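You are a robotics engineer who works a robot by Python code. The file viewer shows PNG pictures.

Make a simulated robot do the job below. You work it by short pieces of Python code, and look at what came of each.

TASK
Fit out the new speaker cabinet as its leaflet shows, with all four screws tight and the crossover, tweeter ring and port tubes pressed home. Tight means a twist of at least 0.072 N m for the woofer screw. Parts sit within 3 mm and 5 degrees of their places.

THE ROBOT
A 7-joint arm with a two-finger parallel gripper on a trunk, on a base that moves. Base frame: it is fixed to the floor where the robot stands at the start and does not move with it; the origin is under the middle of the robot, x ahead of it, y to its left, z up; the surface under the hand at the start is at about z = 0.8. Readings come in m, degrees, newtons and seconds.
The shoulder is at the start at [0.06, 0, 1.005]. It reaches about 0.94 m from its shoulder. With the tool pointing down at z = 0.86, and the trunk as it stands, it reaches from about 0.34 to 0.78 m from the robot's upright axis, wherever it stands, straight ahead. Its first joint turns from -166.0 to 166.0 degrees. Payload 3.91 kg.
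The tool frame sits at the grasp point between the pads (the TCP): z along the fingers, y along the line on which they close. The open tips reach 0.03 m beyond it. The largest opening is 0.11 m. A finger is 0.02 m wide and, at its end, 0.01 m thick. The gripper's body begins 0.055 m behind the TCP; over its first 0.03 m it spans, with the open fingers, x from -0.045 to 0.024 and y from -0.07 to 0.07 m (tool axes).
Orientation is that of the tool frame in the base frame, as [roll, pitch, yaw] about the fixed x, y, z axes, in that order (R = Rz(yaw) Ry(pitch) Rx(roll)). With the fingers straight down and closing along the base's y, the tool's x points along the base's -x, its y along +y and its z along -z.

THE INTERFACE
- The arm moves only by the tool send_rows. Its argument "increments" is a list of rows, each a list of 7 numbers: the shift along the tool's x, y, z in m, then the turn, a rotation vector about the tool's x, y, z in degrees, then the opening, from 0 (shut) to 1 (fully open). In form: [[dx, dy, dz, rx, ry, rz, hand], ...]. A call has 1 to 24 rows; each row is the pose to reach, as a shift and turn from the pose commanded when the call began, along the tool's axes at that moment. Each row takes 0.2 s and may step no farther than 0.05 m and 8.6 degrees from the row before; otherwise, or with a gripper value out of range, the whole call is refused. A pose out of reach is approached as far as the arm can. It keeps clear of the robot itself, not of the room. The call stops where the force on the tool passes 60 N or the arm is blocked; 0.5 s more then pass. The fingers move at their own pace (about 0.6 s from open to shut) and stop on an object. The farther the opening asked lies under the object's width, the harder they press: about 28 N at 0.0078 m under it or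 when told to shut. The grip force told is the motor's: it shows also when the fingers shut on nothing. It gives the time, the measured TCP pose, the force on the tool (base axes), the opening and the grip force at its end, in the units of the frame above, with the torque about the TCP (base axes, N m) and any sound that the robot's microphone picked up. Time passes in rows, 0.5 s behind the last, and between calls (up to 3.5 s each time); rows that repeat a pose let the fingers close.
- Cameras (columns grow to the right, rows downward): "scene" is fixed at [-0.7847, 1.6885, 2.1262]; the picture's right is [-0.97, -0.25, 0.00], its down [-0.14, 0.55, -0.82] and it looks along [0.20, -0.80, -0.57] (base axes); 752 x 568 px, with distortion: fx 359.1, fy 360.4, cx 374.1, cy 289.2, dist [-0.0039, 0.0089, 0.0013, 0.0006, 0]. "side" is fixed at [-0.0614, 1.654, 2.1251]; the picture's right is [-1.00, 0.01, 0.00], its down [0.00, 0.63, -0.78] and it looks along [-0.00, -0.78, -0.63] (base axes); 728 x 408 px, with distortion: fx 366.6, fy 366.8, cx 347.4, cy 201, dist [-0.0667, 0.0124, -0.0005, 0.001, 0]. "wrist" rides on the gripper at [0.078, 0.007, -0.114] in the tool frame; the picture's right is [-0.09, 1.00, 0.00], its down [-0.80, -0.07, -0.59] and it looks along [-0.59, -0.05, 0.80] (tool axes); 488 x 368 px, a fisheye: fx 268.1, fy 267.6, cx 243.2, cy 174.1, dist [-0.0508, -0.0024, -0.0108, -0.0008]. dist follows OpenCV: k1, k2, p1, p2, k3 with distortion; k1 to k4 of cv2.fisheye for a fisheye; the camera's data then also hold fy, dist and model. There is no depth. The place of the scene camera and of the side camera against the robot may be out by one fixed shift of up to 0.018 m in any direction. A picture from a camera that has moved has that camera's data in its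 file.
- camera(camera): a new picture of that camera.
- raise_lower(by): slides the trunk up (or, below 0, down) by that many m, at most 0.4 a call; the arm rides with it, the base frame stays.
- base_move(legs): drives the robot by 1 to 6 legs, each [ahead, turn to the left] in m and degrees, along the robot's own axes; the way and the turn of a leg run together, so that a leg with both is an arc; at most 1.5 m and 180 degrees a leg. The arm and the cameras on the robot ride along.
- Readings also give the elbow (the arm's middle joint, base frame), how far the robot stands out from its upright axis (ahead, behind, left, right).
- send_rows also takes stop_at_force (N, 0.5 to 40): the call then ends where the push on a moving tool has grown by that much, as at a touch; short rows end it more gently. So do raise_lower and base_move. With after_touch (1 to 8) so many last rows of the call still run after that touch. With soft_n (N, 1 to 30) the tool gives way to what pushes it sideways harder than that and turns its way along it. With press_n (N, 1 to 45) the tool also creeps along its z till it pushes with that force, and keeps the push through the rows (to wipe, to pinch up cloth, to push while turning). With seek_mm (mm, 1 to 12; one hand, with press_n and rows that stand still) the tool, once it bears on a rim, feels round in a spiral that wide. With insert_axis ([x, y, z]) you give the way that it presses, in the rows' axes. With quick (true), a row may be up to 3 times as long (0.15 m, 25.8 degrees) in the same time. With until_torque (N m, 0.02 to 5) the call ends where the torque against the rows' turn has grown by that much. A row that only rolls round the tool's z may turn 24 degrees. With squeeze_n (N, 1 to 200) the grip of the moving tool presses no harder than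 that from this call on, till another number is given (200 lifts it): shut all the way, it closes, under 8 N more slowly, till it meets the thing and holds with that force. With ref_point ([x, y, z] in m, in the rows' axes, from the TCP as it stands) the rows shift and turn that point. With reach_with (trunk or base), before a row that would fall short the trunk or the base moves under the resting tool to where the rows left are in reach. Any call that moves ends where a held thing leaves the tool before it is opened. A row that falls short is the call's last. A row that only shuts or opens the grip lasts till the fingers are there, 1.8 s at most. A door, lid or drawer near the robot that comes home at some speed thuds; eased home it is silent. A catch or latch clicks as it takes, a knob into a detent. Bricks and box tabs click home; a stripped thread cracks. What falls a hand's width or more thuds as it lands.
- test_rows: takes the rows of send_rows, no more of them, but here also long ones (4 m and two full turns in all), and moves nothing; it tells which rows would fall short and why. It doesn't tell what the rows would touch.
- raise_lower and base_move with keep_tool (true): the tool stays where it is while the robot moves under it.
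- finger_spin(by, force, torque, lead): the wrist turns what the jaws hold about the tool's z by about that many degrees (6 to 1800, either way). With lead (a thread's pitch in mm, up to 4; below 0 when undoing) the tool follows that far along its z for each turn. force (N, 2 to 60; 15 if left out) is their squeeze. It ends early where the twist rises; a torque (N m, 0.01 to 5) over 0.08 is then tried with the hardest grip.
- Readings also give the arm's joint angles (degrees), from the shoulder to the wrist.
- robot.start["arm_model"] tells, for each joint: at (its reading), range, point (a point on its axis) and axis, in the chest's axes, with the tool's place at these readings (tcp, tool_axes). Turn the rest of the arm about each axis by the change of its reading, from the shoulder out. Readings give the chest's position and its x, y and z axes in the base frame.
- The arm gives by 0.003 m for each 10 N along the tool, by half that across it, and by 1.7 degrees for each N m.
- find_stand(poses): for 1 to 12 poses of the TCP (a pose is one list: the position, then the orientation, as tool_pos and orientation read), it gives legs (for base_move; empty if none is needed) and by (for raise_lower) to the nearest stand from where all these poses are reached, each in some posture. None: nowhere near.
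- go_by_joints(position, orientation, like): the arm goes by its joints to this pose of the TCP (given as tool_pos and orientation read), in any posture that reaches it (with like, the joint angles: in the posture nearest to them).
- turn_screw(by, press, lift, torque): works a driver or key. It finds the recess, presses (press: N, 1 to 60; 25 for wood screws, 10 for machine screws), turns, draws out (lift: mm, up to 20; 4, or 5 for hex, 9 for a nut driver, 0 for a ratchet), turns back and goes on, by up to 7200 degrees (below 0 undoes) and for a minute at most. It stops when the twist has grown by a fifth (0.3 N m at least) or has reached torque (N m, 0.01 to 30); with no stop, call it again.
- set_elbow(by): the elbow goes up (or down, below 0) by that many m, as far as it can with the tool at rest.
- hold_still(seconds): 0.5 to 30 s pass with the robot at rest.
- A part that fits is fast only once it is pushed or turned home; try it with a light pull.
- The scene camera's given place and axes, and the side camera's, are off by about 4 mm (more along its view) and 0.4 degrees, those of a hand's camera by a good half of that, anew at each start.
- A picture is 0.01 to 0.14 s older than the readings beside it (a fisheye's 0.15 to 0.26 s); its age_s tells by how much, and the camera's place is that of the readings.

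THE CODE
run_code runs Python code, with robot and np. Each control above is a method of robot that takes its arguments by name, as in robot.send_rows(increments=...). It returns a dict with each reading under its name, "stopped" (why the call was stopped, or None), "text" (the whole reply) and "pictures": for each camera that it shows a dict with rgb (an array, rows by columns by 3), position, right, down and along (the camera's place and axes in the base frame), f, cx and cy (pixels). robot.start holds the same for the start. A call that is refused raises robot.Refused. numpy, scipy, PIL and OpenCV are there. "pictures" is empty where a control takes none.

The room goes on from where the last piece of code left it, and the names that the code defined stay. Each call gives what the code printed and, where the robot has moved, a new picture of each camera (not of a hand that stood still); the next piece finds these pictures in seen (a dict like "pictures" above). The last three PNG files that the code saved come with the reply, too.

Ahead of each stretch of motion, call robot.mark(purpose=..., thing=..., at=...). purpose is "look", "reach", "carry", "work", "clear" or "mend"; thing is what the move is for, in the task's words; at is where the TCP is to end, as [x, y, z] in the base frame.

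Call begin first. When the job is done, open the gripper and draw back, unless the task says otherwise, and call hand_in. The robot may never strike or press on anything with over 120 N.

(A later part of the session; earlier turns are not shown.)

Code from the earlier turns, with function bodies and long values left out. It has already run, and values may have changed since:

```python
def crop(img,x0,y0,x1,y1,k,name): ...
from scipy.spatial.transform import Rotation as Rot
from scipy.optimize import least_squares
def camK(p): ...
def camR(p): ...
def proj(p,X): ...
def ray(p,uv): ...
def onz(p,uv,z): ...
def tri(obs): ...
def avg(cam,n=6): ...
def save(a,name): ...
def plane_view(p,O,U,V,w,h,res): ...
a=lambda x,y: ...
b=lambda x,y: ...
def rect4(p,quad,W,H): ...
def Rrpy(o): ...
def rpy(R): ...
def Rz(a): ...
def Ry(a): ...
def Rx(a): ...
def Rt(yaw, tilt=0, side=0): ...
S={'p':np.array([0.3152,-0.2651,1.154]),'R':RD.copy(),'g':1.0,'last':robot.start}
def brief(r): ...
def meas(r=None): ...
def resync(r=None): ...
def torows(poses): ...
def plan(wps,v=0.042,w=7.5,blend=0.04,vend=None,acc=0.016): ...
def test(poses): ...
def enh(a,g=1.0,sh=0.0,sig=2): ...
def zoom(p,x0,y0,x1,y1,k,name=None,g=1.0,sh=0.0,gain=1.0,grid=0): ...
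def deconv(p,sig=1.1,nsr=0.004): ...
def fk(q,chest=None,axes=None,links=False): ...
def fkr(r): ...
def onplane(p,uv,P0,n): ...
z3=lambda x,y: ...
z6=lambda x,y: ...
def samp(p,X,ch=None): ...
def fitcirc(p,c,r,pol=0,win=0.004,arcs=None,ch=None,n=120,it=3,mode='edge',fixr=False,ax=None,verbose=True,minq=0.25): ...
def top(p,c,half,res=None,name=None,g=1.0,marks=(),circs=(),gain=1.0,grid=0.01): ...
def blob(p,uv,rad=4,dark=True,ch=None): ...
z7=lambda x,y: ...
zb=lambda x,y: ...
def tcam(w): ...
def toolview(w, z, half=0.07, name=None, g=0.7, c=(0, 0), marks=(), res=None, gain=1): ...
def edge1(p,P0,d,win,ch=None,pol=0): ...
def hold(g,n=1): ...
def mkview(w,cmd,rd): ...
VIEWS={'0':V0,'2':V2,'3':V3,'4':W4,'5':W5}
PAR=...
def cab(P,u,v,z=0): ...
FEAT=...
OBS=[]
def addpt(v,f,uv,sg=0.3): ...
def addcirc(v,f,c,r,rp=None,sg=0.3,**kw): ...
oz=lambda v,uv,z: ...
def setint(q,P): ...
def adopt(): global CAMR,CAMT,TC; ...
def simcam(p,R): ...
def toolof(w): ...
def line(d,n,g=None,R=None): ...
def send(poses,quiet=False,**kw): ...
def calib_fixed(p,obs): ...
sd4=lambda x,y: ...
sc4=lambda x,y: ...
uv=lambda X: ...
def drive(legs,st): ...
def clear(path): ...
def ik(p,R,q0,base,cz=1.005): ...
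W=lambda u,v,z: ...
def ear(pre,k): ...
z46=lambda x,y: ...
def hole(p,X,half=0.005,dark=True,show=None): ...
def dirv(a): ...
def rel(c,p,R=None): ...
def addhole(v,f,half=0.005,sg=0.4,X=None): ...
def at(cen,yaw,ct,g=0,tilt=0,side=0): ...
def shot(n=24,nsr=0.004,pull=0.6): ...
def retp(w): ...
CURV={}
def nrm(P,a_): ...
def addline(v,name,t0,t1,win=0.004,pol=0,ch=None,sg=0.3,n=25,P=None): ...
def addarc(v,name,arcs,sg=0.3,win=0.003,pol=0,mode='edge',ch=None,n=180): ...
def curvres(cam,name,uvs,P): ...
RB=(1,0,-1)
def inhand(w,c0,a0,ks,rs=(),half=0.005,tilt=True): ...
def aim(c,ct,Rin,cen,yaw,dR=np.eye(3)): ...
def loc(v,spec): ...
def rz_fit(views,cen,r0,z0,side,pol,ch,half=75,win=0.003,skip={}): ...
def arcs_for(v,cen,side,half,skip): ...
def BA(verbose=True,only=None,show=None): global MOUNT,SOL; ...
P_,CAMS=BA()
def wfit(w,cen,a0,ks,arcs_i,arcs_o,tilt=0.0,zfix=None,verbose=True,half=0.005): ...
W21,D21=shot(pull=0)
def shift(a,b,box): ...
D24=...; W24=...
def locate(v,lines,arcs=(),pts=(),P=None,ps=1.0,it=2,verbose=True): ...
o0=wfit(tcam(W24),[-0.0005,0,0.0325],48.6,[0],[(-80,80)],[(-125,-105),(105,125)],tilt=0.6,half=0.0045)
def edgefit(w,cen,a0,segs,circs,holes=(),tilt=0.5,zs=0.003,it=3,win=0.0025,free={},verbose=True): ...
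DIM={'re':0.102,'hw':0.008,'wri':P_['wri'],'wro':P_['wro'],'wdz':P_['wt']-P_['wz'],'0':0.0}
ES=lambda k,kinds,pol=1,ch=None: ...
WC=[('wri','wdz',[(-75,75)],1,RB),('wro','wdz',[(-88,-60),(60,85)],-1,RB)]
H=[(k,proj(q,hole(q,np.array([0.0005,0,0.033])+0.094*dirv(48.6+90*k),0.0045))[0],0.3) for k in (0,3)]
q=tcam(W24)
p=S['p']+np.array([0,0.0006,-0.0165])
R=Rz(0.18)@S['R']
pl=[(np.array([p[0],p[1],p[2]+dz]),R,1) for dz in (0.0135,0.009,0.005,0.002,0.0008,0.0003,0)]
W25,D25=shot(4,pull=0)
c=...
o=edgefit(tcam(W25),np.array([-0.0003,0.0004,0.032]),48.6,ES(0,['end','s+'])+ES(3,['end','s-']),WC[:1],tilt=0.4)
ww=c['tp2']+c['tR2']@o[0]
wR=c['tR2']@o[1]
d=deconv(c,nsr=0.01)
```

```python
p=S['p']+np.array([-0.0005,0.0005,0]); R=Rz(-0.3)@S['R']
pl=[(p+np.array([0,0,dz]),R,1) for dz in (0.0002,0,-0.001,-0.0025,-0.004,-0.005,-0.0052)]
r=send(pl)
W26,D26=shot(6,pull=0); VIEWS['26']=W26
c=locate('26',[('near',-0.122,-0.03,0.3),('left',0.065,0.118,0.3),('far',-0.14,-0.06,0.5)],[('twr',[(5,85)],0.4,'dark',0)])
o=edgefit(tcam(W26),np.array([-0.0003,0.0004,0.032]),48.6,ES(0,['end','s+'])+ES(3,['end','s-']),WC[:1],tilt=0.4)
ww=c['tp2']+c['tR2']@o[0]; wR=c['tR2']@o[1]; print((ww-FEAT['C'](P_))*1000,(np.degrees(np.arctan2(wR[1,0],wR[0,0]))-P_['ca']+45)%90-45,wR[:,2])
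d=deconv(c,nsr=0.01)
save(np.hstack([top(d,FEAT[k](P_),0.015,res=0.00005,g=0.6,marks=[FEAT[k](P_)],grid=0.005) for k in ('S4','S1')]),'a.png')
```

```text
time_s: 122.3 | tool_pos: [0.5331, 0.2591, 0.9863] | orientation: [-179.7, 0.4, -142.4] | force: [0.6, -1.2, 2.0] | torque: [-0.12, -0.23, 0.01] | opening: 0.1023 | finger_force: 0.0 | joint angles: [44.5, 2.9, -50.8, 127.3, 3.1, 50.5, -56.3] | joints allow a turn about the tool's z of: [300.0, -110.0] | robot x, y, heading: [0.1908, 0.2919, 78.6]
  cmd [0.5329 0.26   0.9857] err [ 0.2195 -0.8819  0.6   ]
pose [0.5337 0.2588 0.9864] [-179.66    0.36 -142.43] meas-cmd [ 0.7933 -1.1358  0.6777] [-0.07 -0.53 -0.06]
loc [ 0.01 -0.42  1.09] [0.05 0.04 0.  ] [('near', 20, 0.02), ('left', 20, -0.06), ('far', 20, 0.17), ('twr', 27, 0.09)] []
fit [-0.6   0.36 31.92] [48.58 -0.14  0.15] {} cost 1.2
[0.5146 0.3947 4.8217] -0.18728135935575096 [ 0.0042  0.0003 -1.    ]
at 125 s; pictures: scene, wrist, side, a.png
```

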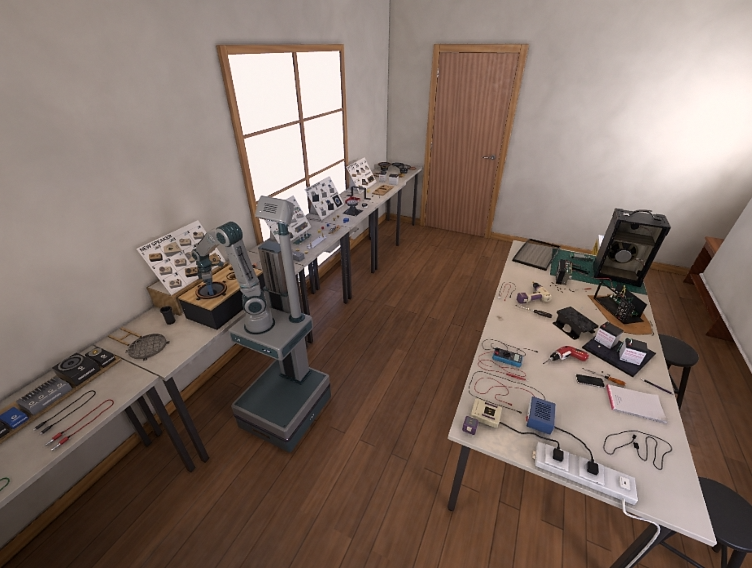

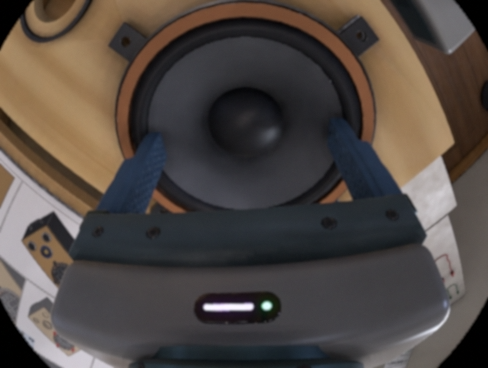

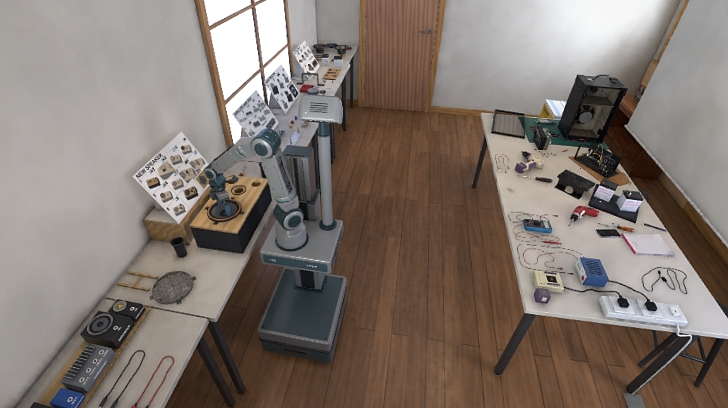

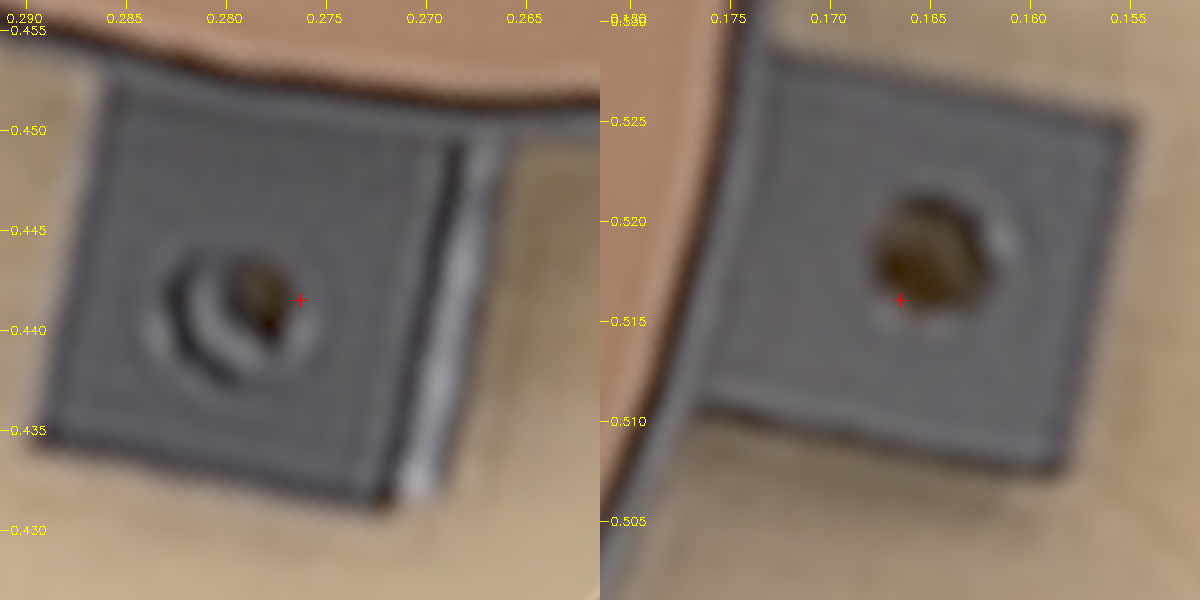

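```python
WOOF=(ww.copy(),wR.copy())
robot.mark(purpose='clear',thing='woofer',at=[0.535,0.27,1.04])
p=S['p'].copy(); R=S['R']
r=send([(p+np.array([0,0,0.0008]),R,0.85),(p+np.array([0,0,0.001]),R,0.8),(p+np.array([0,0,0.004]),R,0.76)],quiet=True)
rc=np.array([P_['rx'],P_['ry'],0.0]); ra=P_['ra']; g=rc+0.015*dirv(ra+180); g[2]=0.895
robot.mark(purpose='reach',thing='grille',at=[g[0],g[1],0.837])
R2=Rt(ra)
pl=plan([([p[0],p[1]+0.005,1.045],R,0.7),([0.62,0.50,1.03],R2,0.66),(g+np.array([0,0,0.04]),R2,0.66),(g,R2,0.66)],blend=0.03,acc=0.013,vend=0.006); pl+=[pl[-1]]*2
r=send(pl)
W27,D27=shot(); VIEWS['27']=W27
zoom(D27,0,0,488,230,3,'a.png',g=0.8)
top(D27,[rc[0],rc[1],0.815],0.115,name='b.png',g=0.8,marks=[FEAT['r%d'%k](P_) for k in range(4)],grid=0.02)
```

```text
time_s: 130.6 | tool_pos: [0.7008, 0.6063, 0.8978] | orientation: [180.0, 0.3, -144.7] | force: [-0.4, -0.2, 0.7] | mean force: [0.15, -0.09, -0.22] | torque: [-0.02, -0.04, 0.05] | opening: 0.0732 | finger_force: 0.0 | joint angles: [33.4, 40.0, -26.9, 90.0, 21.0, 54.8, -23.9] | joints allow a turn about the tool's z of: [220.0, -200.0] | robot x, y, heading: [0.1908, 0.292, 78.6]
  cmd [0.6986 0.6066 0.895 ] err [ 2.2337 -0.2994  2.8   ]
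pose [0.7002 0.6064 0.8976] [-179.98    0.28 -144.65] meas-cmd [ 1.6735 -0.2336  2.6227] [ 0.15 -0.24 -0.03]
at 131 s; pictures: scene, wrist, side, a.png, b.png
```

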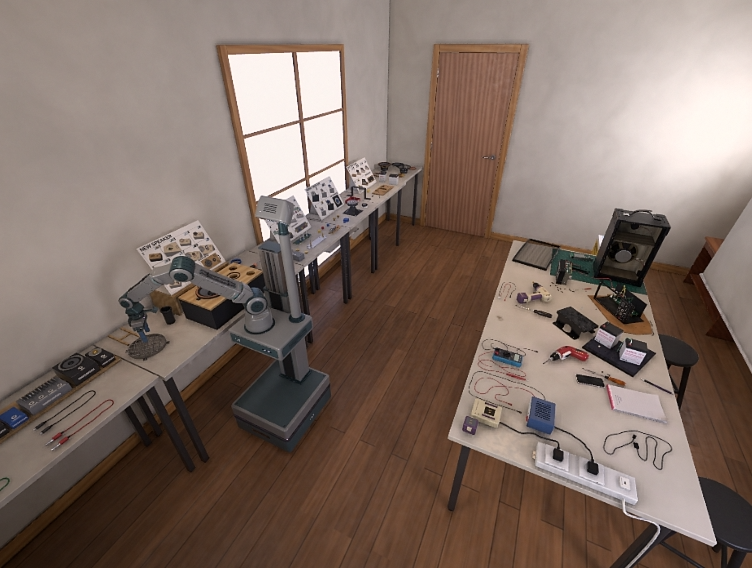

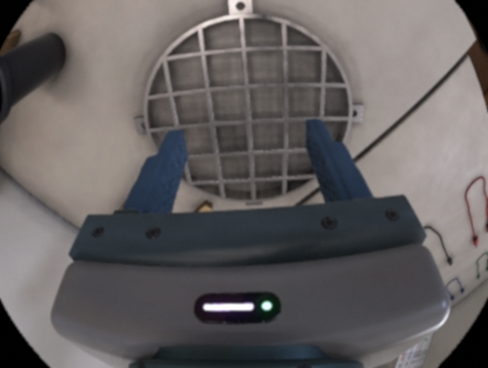

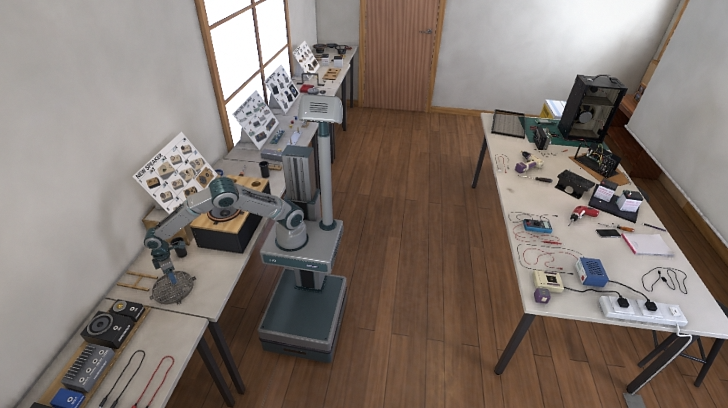

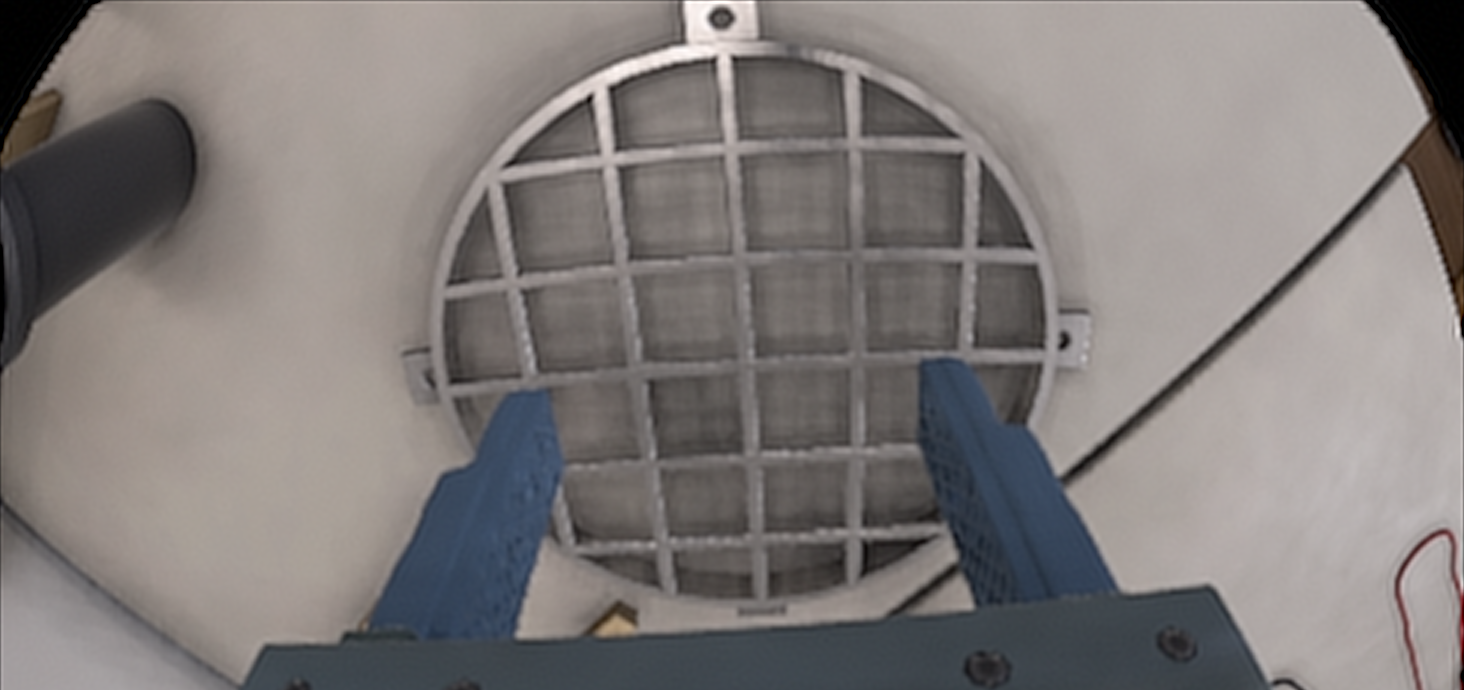

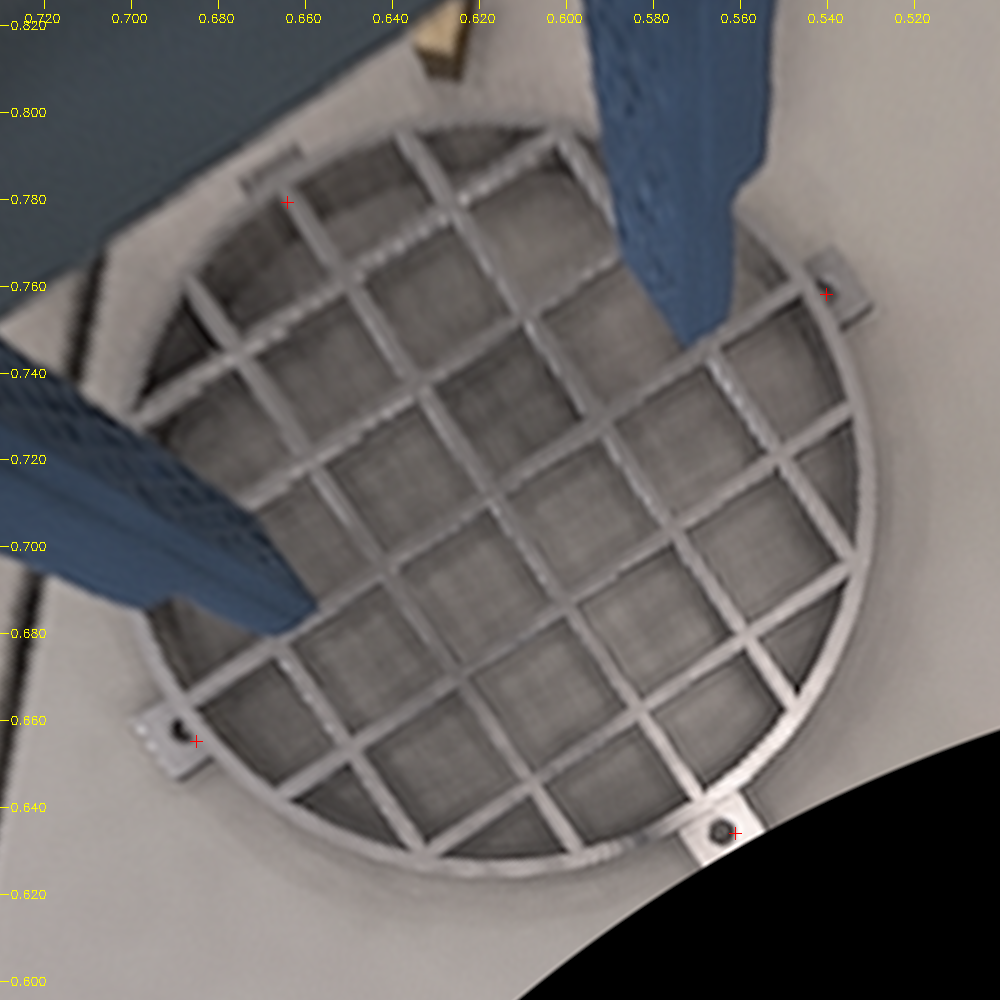

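```python
OBS[:]=[o for o in OBS if not (o[0]=='9' and o[1]=='r2')]
PAR.update({'rtz':(0.816,1),'rsp':(0.03,1)}); SOL.update({'rtz':0.816,'rsp':0.03,'ra':34.3,'rx':0.7113,'ry':0.6163}); PAR['rz']=(0.803,0.003)
def crossf(i,j): return lambda P:np.array([P['rx'],P['ry'],P['rtz']])+P['rsp']*(i*dirv(P['ra'])+j*dirv(P['ra']+90))
for i in range(-2,3):
    for j in range(-2,3): FEAT['x%d_%d'%(i,j)]=crossf(i,j)
for v,ij in {'27':[(0,0),(-1,0),(-2,0),(-1,1),(-1,-1),(-2,1),(-2,-1),(1,0),(0,1),(0,-1),(-1,2),(-1,-2)],'9':[(0,0),(1,0),(-1,0),(0,1),(0,-1),(1,1),(1,-1),(-1,-1),(-1,1),(0,-2)],'10':[(0,0),(1,0),(0,-1),(1,-1),(0,-2),(-1,-1)]}.items():
    w=dict(CAMS.get(v,VIEWS[v])); out=[]
    for i,j in ij:
        f='x%d_%d'%(i,j); X0=FEAT[f](SOL); X=hole(w,hole(w,X0,0.006),0.006); addpt(v,f,proj(w,X)[0],0.5); out.append(((X-X0)[:2]*1000).round(1).tolist())
    print(v,out)
X=hole(W27,onz(W27,z3(721,18),0.804)[0],0.0045); addpt('27','r2',proj(W27,X)[0],0.3)
P_,CAMS=BA(only=['27','9','10'],show=('r','c')); adopt(); c=CAMS['27']; print(c['tp2'])
```

```text
27 [[0.4, 0.8], [0.2, 0.6], [0.5, 0.6], [0.7, 0.8], [0.3, 1.0], [0.5, 0.6], [0.5, 0.8], [0.4, 0.9], [0.2, 0.6], [0.1, 0.7], [0.7, 0.5], [0.3, 1.1]]
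9 [[1.7, -0.7], [1.6, -0.6], [1.8, -0.4], [1.9, -0.7], [1.7, -0.6], [1.9, -0.5], [1.6, -0.6], [1.7, -0.3], [2.1, -0.8], [1.5, -0.4]]
10 [[1.7, -0.8], [1.3, -0.8], [1.5, -0.7], [1.2, -0.7], [1.3, -0.4], [1.7, -0.5]]
{'cx': 0.5338, 'cy': 0.2588, 'cz': 0.9512, 'ca': -10.8036, 'rb': 0.0938, 'rh': 0.0725, 'rp': 0.0244, 'rt': 0.0379, 'rx': 0.7123, 'ry': 0.6167, 'rz': 0.804, 'ra': 34.2944, 'rgo': 0.0827, 'rtz': 0.8152, 'rsp': 0.03}
mount [  78.1954    6.4426 -114.3524] [ 0.0741 -0.2774 -0.0011] cost 31.508119761561346
9 [-0.83  0.31 -0.14] [-0.15  0.04  0.  ] [('g0', [0.1, -0.3]), ('g1', [0.1, -0.3]), ('g2', [-0.2, 0.1]), ('g3', [-0.2, 0.1]), ('r3', [0.3, 0.2]), ('w0', [-0.2, -0.1]), ('G', [-0.6, 0.2]), ('x0_0', [0.0, 0.1]), ('x1_0', [0.1, -0.1]), ('x-1_0', [-0.1, -0.0]), ('x0_1', [-0.0, -0.0]), ('x0_-1', [0.1, 0.1]), ('x1_1', [0.2, -0.3]), ('x1_-1', [0.2, 0.0]), ('x-1_-1', [-0.1, 0.0]), ('x-1_1', [0.1, 0.2]), ('x0_-2', [0.1, 0.1])] []
10 [ 0.33  0.09 -0.1 ] [ 0.   -0.04  0.  ] [('g2', [0.4, 0.0]), ('g3', [-0.0, -0.0]), ('r3', [-0.3, -0.2]), ('G', [-0.2, 0.4]), ('x0_0', [0.1, 0.1]), ('x1_0', [-0.1, -0.1]), ('x0_-1', [0.0, 0.2]), ('x1_-1', [-0.2, -0.0]), ('x0_-2', [-0.1, -0.1]), ('x-1_-1', [0.1, -0.0])] []
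27 [ 0.17 -0.56 -0.21] [-0.03 -0.   -0.02] [('x0_0', [-0.1, -0.2]), ('x-1_0', [-0.0, 0.3]), ('x-2_0', [0.2, 0.2]), ('x-1_1', [0.0, -0.4]), ('x-1_-1', [-0.2, -0.0]), ('x-2_1', [0.1, 0.1]), ('x-2_-1', [0.1, -0.1]), ('x1_0', [-0.2, -0.3]), ('x0_1', [-0.1, 0.2]), ('x0_-1', [-0.0, 0.2]), ('x-1_2', [0.2, -0.1]), ('x-1_-2', [-0.2, -0.1]), ('r2', [-0.0, 0.1])] []
[0.7004 0.6058 0.8974]
at 131 s; pictures: none, as the robot has not moved
```

```python
rc=np.array([P_['rx'],P_['ry'],0.0]); ra=P_['ra']; g=rc+0.015*dirv(ra+180); g[2]=0.8375
p,R=rel(c,g,Rt(ra))
r=send(plan([(p+np.array([0,0,0.03]),R,0.66),(p+np.array([0,0,0.014]),R,0.66)],v=0.02,acc=0.01,blend=0.005),quiet=True)
r=send(line([0,0,-0.014],4),stop_at_force=2.5)
if not r['stopped']:
    r=send(hold(0.0,1))
W28,D28=shot(pull=0)
toolview(D28,0.0225,0.115,name='a.png',g=0.7,c=(0,0))
```

```text
time_s: 133.1 | tool_pos: [0.6979, 0.6089, 0.8374] | orientation: [179.8, -0.2, -145.6] | force: [-0.7, -0.1, -0.2] | torque: [-0.03, -0.02, -0.03] | opening: 0.0732 | finger_force: 0.0 | joint angles: [34.6, 45.2, -24.6, 91.6, 23.4, 48.6, -24.4] | joints allow a turn about the tool's z of: [220.0, -210.0] | robot x, y, heading: [0.1908, 0.292, 78.6]
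  cmd [0.6991 0.6089 0.8367] err [-1.1531  0.0443  0.7401]
time_s: 134.1 | tool_pos: [0.6982, 0.6089, 0.8372] | orientation: [179.8, -0.2, -145.6] | force: [-0.5, 0.3, 0.7] | mean force: [-0.21, 0.09, 0.51] | torque: [-0.28, -0.19, -0.06] | opening: 0.0638 | finger_force: 28.2 | joint angles: [34.7, 45.2, -24.6, 91.5, 23.4, 48.6, -24.4] | joints allow a turn about the tool's z of: [220.0, -210.0] | robot x, y, heading: [0.1908, 0.292, 78.6]
  cmd [0.6991 0.6089 0.8367] err [-0.8531  0.0443  0.5401]
pose [0.698  0.6089 0.8367] [ 179.81   -0.18 -145.56] meas-cmd [-1.0159  0.072   0.0749] [0.13 0.09 0.1 ]
at 134 s; pictures: scene, wrist, side, a.png
```

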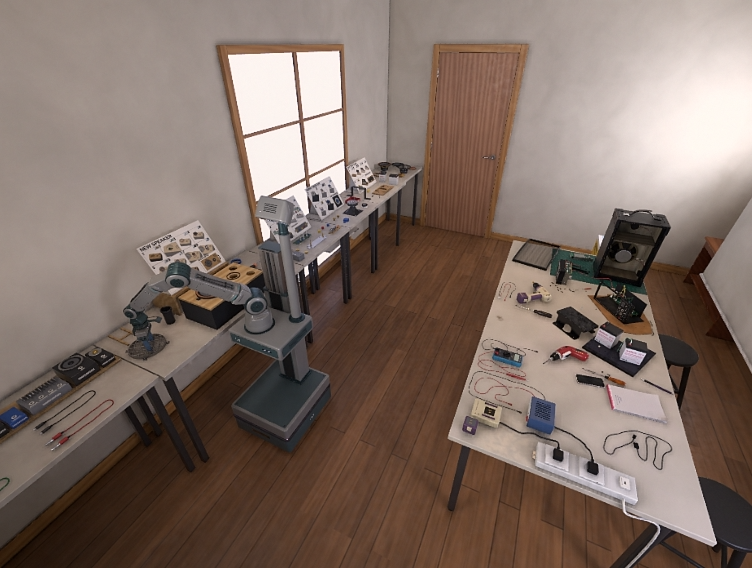

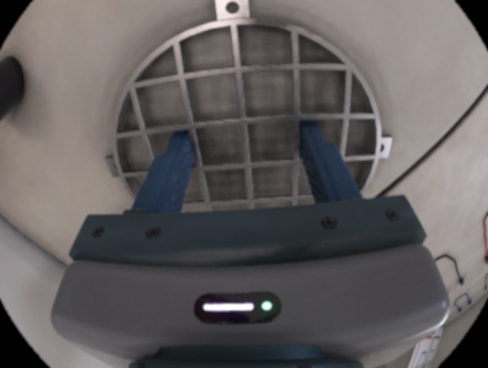

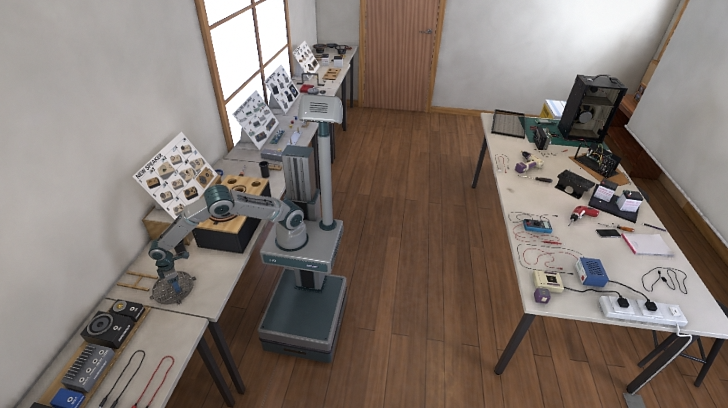

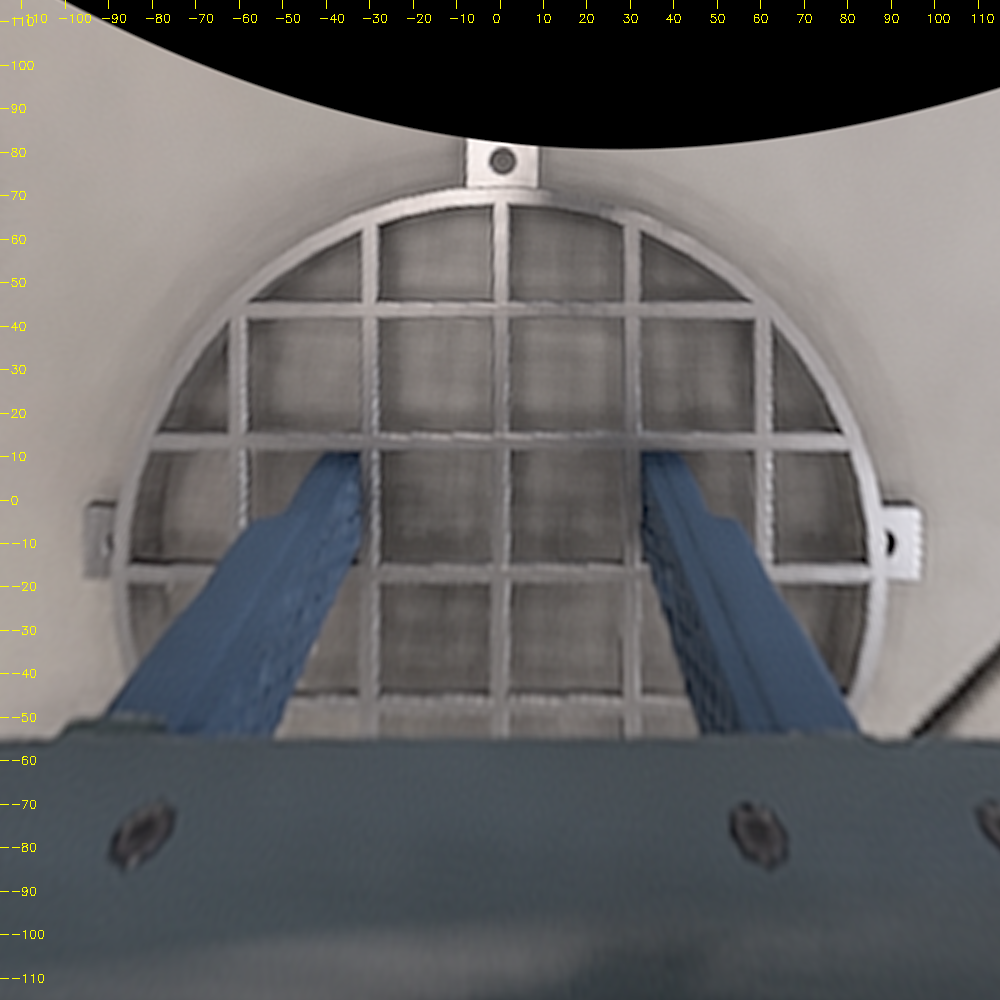

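```python
def gfit(w,cen,a0,ij,hk=(),tilt=0.5,zs=0.003):
    up=1 if w['position'][2]>cen[2] else -1; cen=np.array(cen,float); dz=(SOL['rz']-SOL['rtz'])*up; L=[];Uv=[];sg=[]
    for i,j in ij:
        l=np.array([i,j,0])*SOL['rsp']; X=hole(w,hole(w,cen+Rz(a0)@l,0.005),0.005); L.append(l); Uv.append(proj(w,X)[0]); sg.append(0.5)
    for k in hk:
        l=SOL['rb']*dirv(90*k)+np.array([0,0,dz]); X=hole(w,cen+Rz(a0)@l,0.004); L.append(l); Uv.append(proj(w,X)[0]); sg.append(0.4)
    L=np.array(L); Uv=np.array(Uv); pose=lambda x:(x[:3],Rot.from_rotvec([x[4],x[5],0],degrees=True).as_matrix()@Rz(x[3]))
    f=lambda x:np.r_[((proj(w,pose(x)[0]+L@pose(x)[1].T)-Uv)/np.array(sg)[:,None]).ravel(),x[4:6]/(tilt+.01),(x[2]-cen[2])/zs]
    so=least_squares(f,[*cen,a0,0,0],x_scale=[.001]*3+[.3]*3,loss='soft_l1'); print('grille',(so.x[:3]*1000).round(2),so.x[3:].round(2),'rms',np.sqrt(np.mean(so.fun**2)).round(2),so.fun[2*len(ij):-3].round(1))
    return pose(so.x)
IJ=[(0,0),(1,0),(2,0),(2,1),(2,-1),(1,2),(1,-2),(-1,0),(-1,1),(-1,-1)]
gi=gfit(tcam(W28),[-0.0162,0.0003,0.0218],0,IJ,[0])
Cc=FEAT['C'](P_); R2=Rt(P_['ca']); q=Cc-R2@gi[0]; q[2]=1.006; p=S['p'].copy()
robot.mark(purpose='carry',thing='grille',at=[q[0],q[1],0.992])
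pl=plan([(p+np.array([-0.002,0,0.05]),None,0),(W(0.53,0.66,1.03),Rt(18),0),(q+np.array([0,0.01,0.035]),R2,0),(q,R2,0)],blend=0.03,acc=0.012,vend=0.005); pl+=[pl[-1]]*2; test(pl)
r=send(pl)
W29,D29=shot(); VIEWS['29']=W29
zoom(D29,0,0,488,230,3,'a.png',g=0.7)
top(D29,Cc+np.array([0,0,0.005]),0.2,name='b.png',g=0.7,marks=[FEAT[k](P_) for k in ('S1','S2','S3','S4')],grid=0.02)
```

```text
grille [-15.97   0.47  20.99] [-0.13  0.15 -0.31] rms 0.83 [-0.3  0.4]
18 rows: every row is in reach
time_s: 137.8 | tool_pos: [0.518, 0.26, 1.0064] | orientation: [-179.9, 0.2, 169.3] | force: [0.2, 0.0, -2.5] | mean force: [0.48, -0.31, -3.13] | torque: [0.0, 0.05, 0.0] | opening: 0.0638 | finger_force: 28.1 | joint angles: [37.5, -3.3, -55.4, 127.9, -3.4, 53.8, -1.6] | joints allow a turn about the tool's z of: [170.0, -190.0] | robot x, y, heading: [0.1908, 0.292, 78.6]
  cmd [0.518  0.2614 1.006 ] err [ 0.0173 -1.3713  0.4   ]
pose [0.5188 0.2606 1.0061] [-179.91    0.22  169.31] meas-cmd [ 0.8174 -0.818   0.1187] [-0.13 -0.2   0.12]
at 138 s; pictures: scene, wrist, side, a.png, b.png
```

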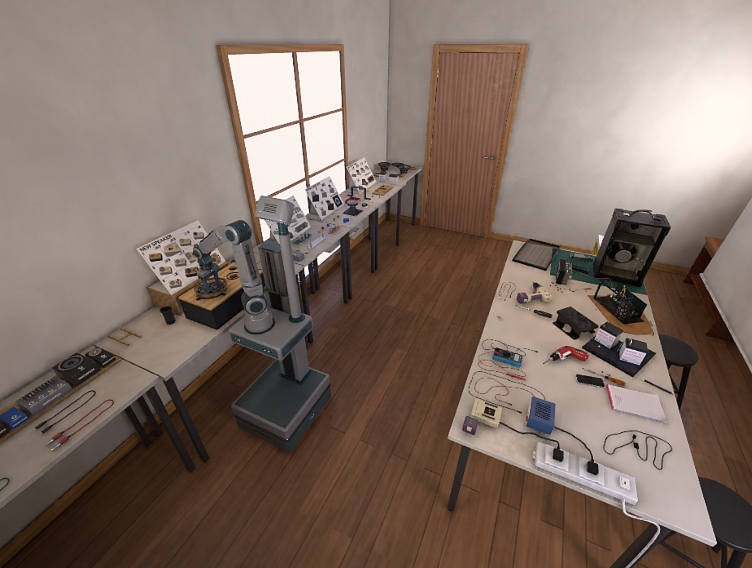

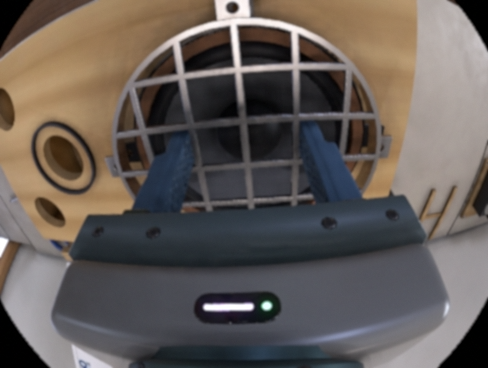

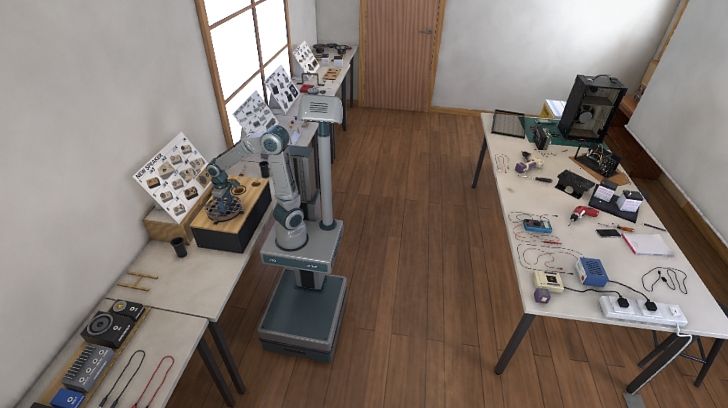

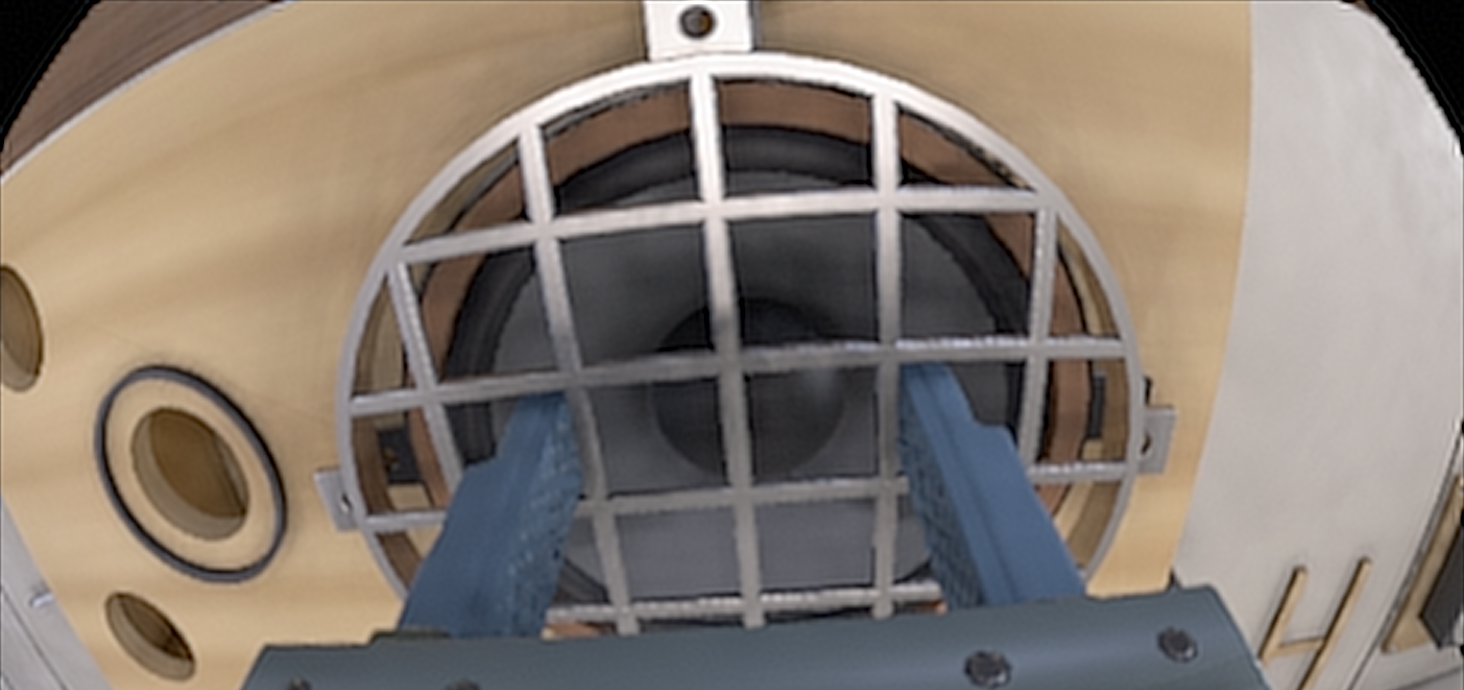

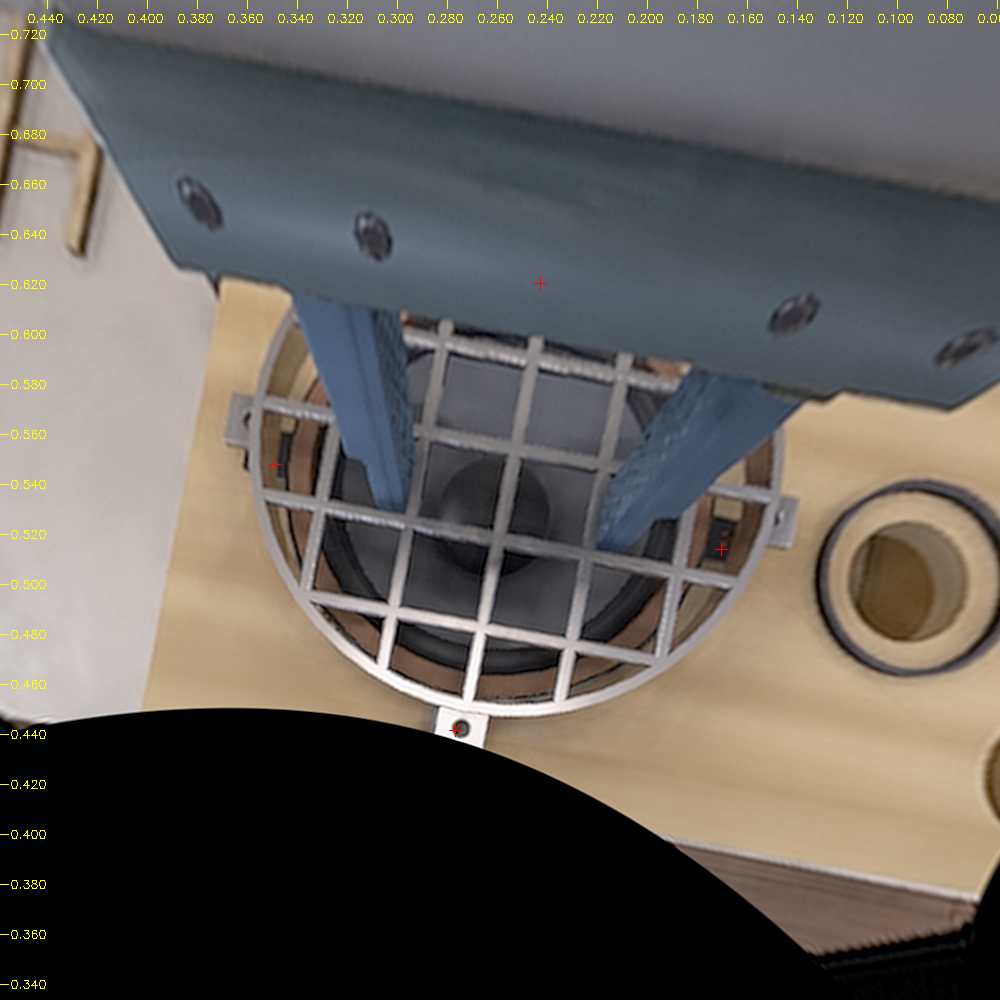

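```python
CURV['pb']=lambda P:('circ',FEAT['PB'](P),P['rp']); CURV['pf']=lambda P:('circ',FEAT['PF'](P),P['rp'])
def off(c,o):
    ww=c['tp2']+c['tR2']@o[0]; wR=c['tR2']@o[1]; a_=(np.degrees(np.arctan2(wR[1,0],wR[0,0]))-SOL['ca']+45)%90-45; d=(ww-FEAT['C'](SOL)); print('offset',(d*1000).round(2),round(a_,2),wR[:,2]); return d,a_
def locG(v): return locate(v,[('near',0.10,0.16,0.3),('left',-0.08,-0.035,0.3),('left',0.01,0.09,0.3)],[('twr',[(0,359)],0.25,'dark',0),('pb',[(0,359)],0.5,'edge',1)])
c=locG('29'); gi=gfit(tcam(W29),[-0.016,0.0004,0.0212],0,IJ,[0]); d,a_=off(c,gi)
dd=deconv(c)
save(np.hstack([top(dd,FEAT[k](P_),0.015,res=0.00005,g=0.7,marks=[FEAT[k](P_)],grid=0.005) for k in ('S4','S1')]),'a.png')
```

```text
loc [-1.32 -0.11  0.41] [ 0.02  0.18 -0.01] [('near', 20, -0.33), ('left', 15, 0.04), ('left', 20, 0.01), ('twr', 101, 0.21), ('pb', 119, 0.07)] []
grille [-15.98   0.17  21.54] [ 0.01  0.21 -0.08] rms 0.4 [-0.1  0.1]
offset [-0.53 -1.23 33.85] 0.09 [ 0.0011 -0.0056 -1.    ]
at 138 s; pictures: a.png
```

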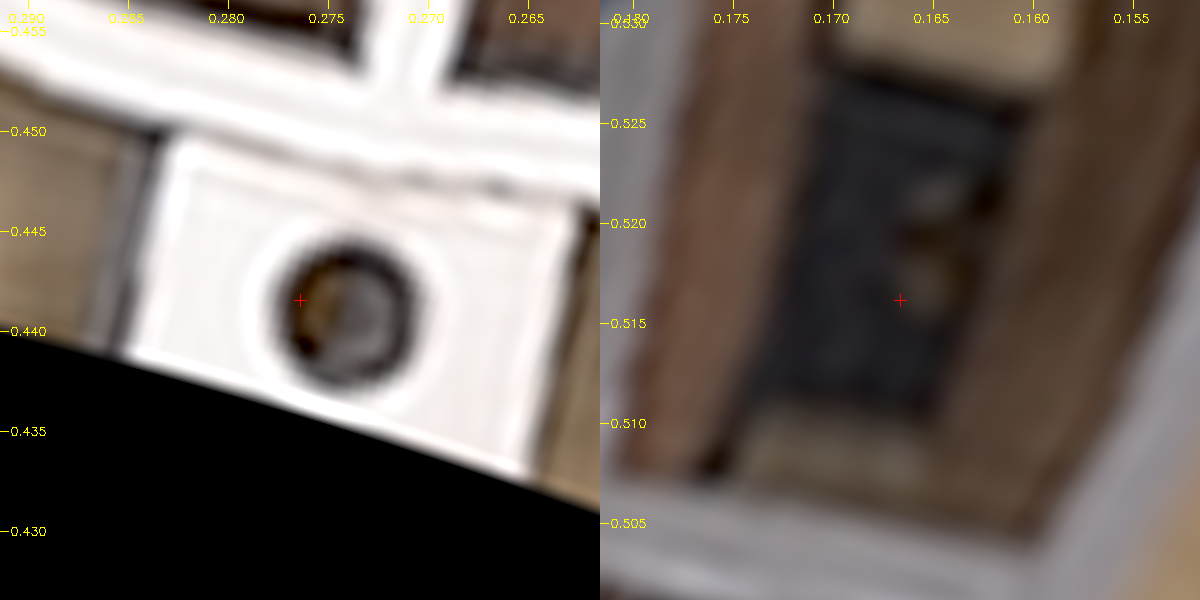

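```python
p=S['p']+np.array([0.0008,0.0015,-0.0128]); R=Rz(-0.15)@S['R']
pl=[(p+np.array([0,0,dz]),R,0) for dz in (0.011,0.008,0.005,0.002,0,0)]
r=send(pl,stop_at_force=2.5)
W30,D30=shot(pull=0); VIEWS['30']=W30
c=locG('30'); gi=gfit(tcam(W30),[-0.016,0.0002,0.0215],0,IJ,[0]); d,a_=off(c,gi)
dd=deconv(c)
save(np.hstack([top(dd,FEAT[k](P_),0.015,res=0.00005,g=0.7,marks=[FEAT[k](P_)],grid=0.005) for k in ('S4','S2')]),'a.png')
```

```text
time_s: 139.4 | tool_pos: [0.518, 0.2653, 0.9957] | orientation: [180.0, 0.2, 169.4] | force: [0.0, 0.9, -2.0] | torque: [0.0, 0.04, 0.04] | opening: 0.0638 | finger_force: 28.1 | joint angles: [37.4, -2.0, -55.6, 128.9, -2.1, 52.0, -2.5] | joints allow a turn about the tool's z of: [170.0, -200.0] | robot x, y, heading: [0.1908, 0.292, 78.6] | stopped in row 5: the force on the tool changed by as much as was asked; the commanded pose now lies on the row's line, as far along as the tool got
  cmd [0.5193 0.2624 0.9957] err [-1.2731  2.9195  0.    ]
pose [0.5184 0.2647 0.9958] [180.     0.17 169.31] meas-cmd [-0.835   2.3092  0.09  ] [ 0.01 -0.1   0.23]
loc [-0.94 -1.08  0.49] [-0.09  0.15  0.04] [('near', 20, -0.34), ('left', 12, 0.04), ('left', 20, 0.05), ('twr', 103, 0.27), ('pb', 119, 0.05)] []
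grille [-15.99   0.15  21.47] [ 0.02  0.26 -0.25] rms 0.33 [0.  0.3]
offset [-0.51  1.92 23.67] 0.14 [ 0.0037 -0.0073 -1.    ]
at 139 s; pictures: scene, wrist, side, a.png
```

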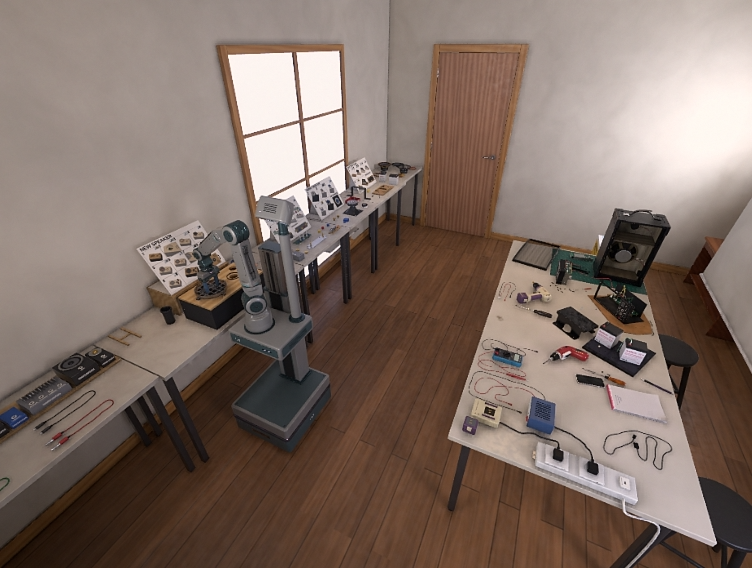

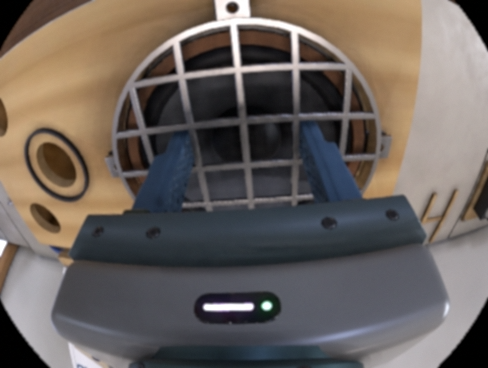

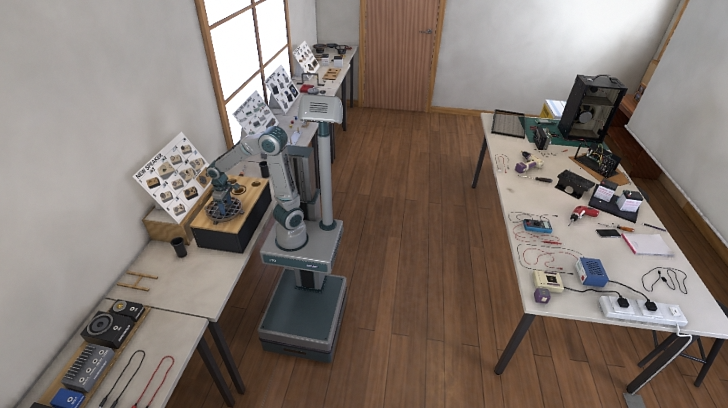

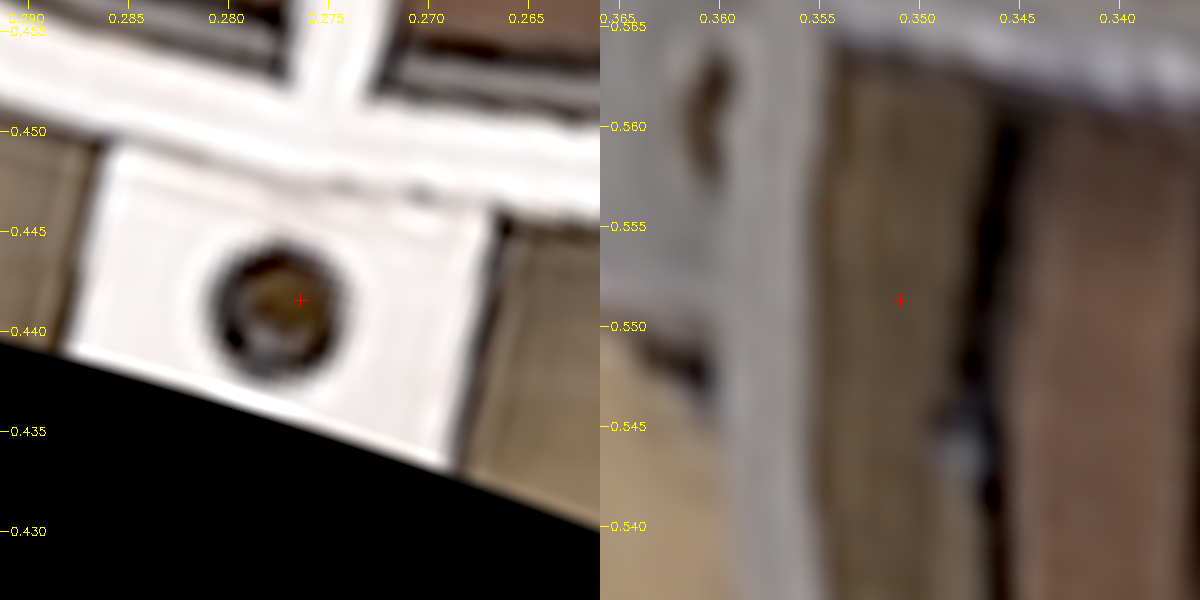

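```python
p=S['p']+np.array([0.0008,-0.0016,0]); R=Rz(-0.15)@S['R']
pl=[(p+np.array([0,0,dz]),R,0) for dz in (0.0005,0,-0.0015,-0.003,-0.0045,-0.006,-0.007)]
r=send(pl,stop_at_force=2.5)
W31,D31=shot(pull=0); VIEWS['31']=W31
c=locG('31'); gi=gfit(tcam(W31),[-0.016,0.0002,0.0215],0,IJ,[0]); d,a_=off(c,gi)
dd=deconv(c)
save(np.hstack([top(x,FEAT['S4'](P_),0.012,res=0.00004,g=0.8,marks=[FEAT['S4'](P_)],grid=0.005) for x in (dd,c)]),'a.png')
```

```text
time_s: 140.8 | tool_pos: [0.5198, 0.2618, 0.9963] | orientation: [-179.9, 0.1, 169.0] | force: [0.1, 0.6, -2.9] | torque: [0.02, 0.11, -0.01] | opening: 0.0638 | finger_force: 28.1 | joint angles: [37.6, -1.5, -55.9, 128.7, -1.6, 52.1, -2.8] | joints allow a turn about the tool's z of: [170.0, -200.0] | robot x, y, heading: [0.1908, 0.292, 78.6] | stopped in row 5: the force on the tool changed by as much as was asked; the commanded pose now lies on the row's line, as far along as the tool got
  cmd [0.5197 0.2616 0.9959] err [0.1442 0.1849 0.3608]
pose [0.519  0.2622 0.9958] [-179.94    0.1   168.93] meas-cmd [-0.6189  0.5665 -0.1694] [-0.04 -0.03 -0.08]
loc [-0.22 -0.44  0.13] [-0.04  0.26 -0.09] [('near', 20, -0.27), ('left', 18, 0.18), ('left', 20, -0.11), ('twr', 103, 0.2), ('pb', 115, -0.02)] []
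grille [-15.98   0.15  21.48] [ 0.01  0.23 -0.17] rms 0.28 [0.  0.2]
offset [ 0.71 -0.09 23.22] -0.36 [-0.0008 -0.0067 -1.    ]
at 141 s; pictures: scene, wrist, side, a.png
```

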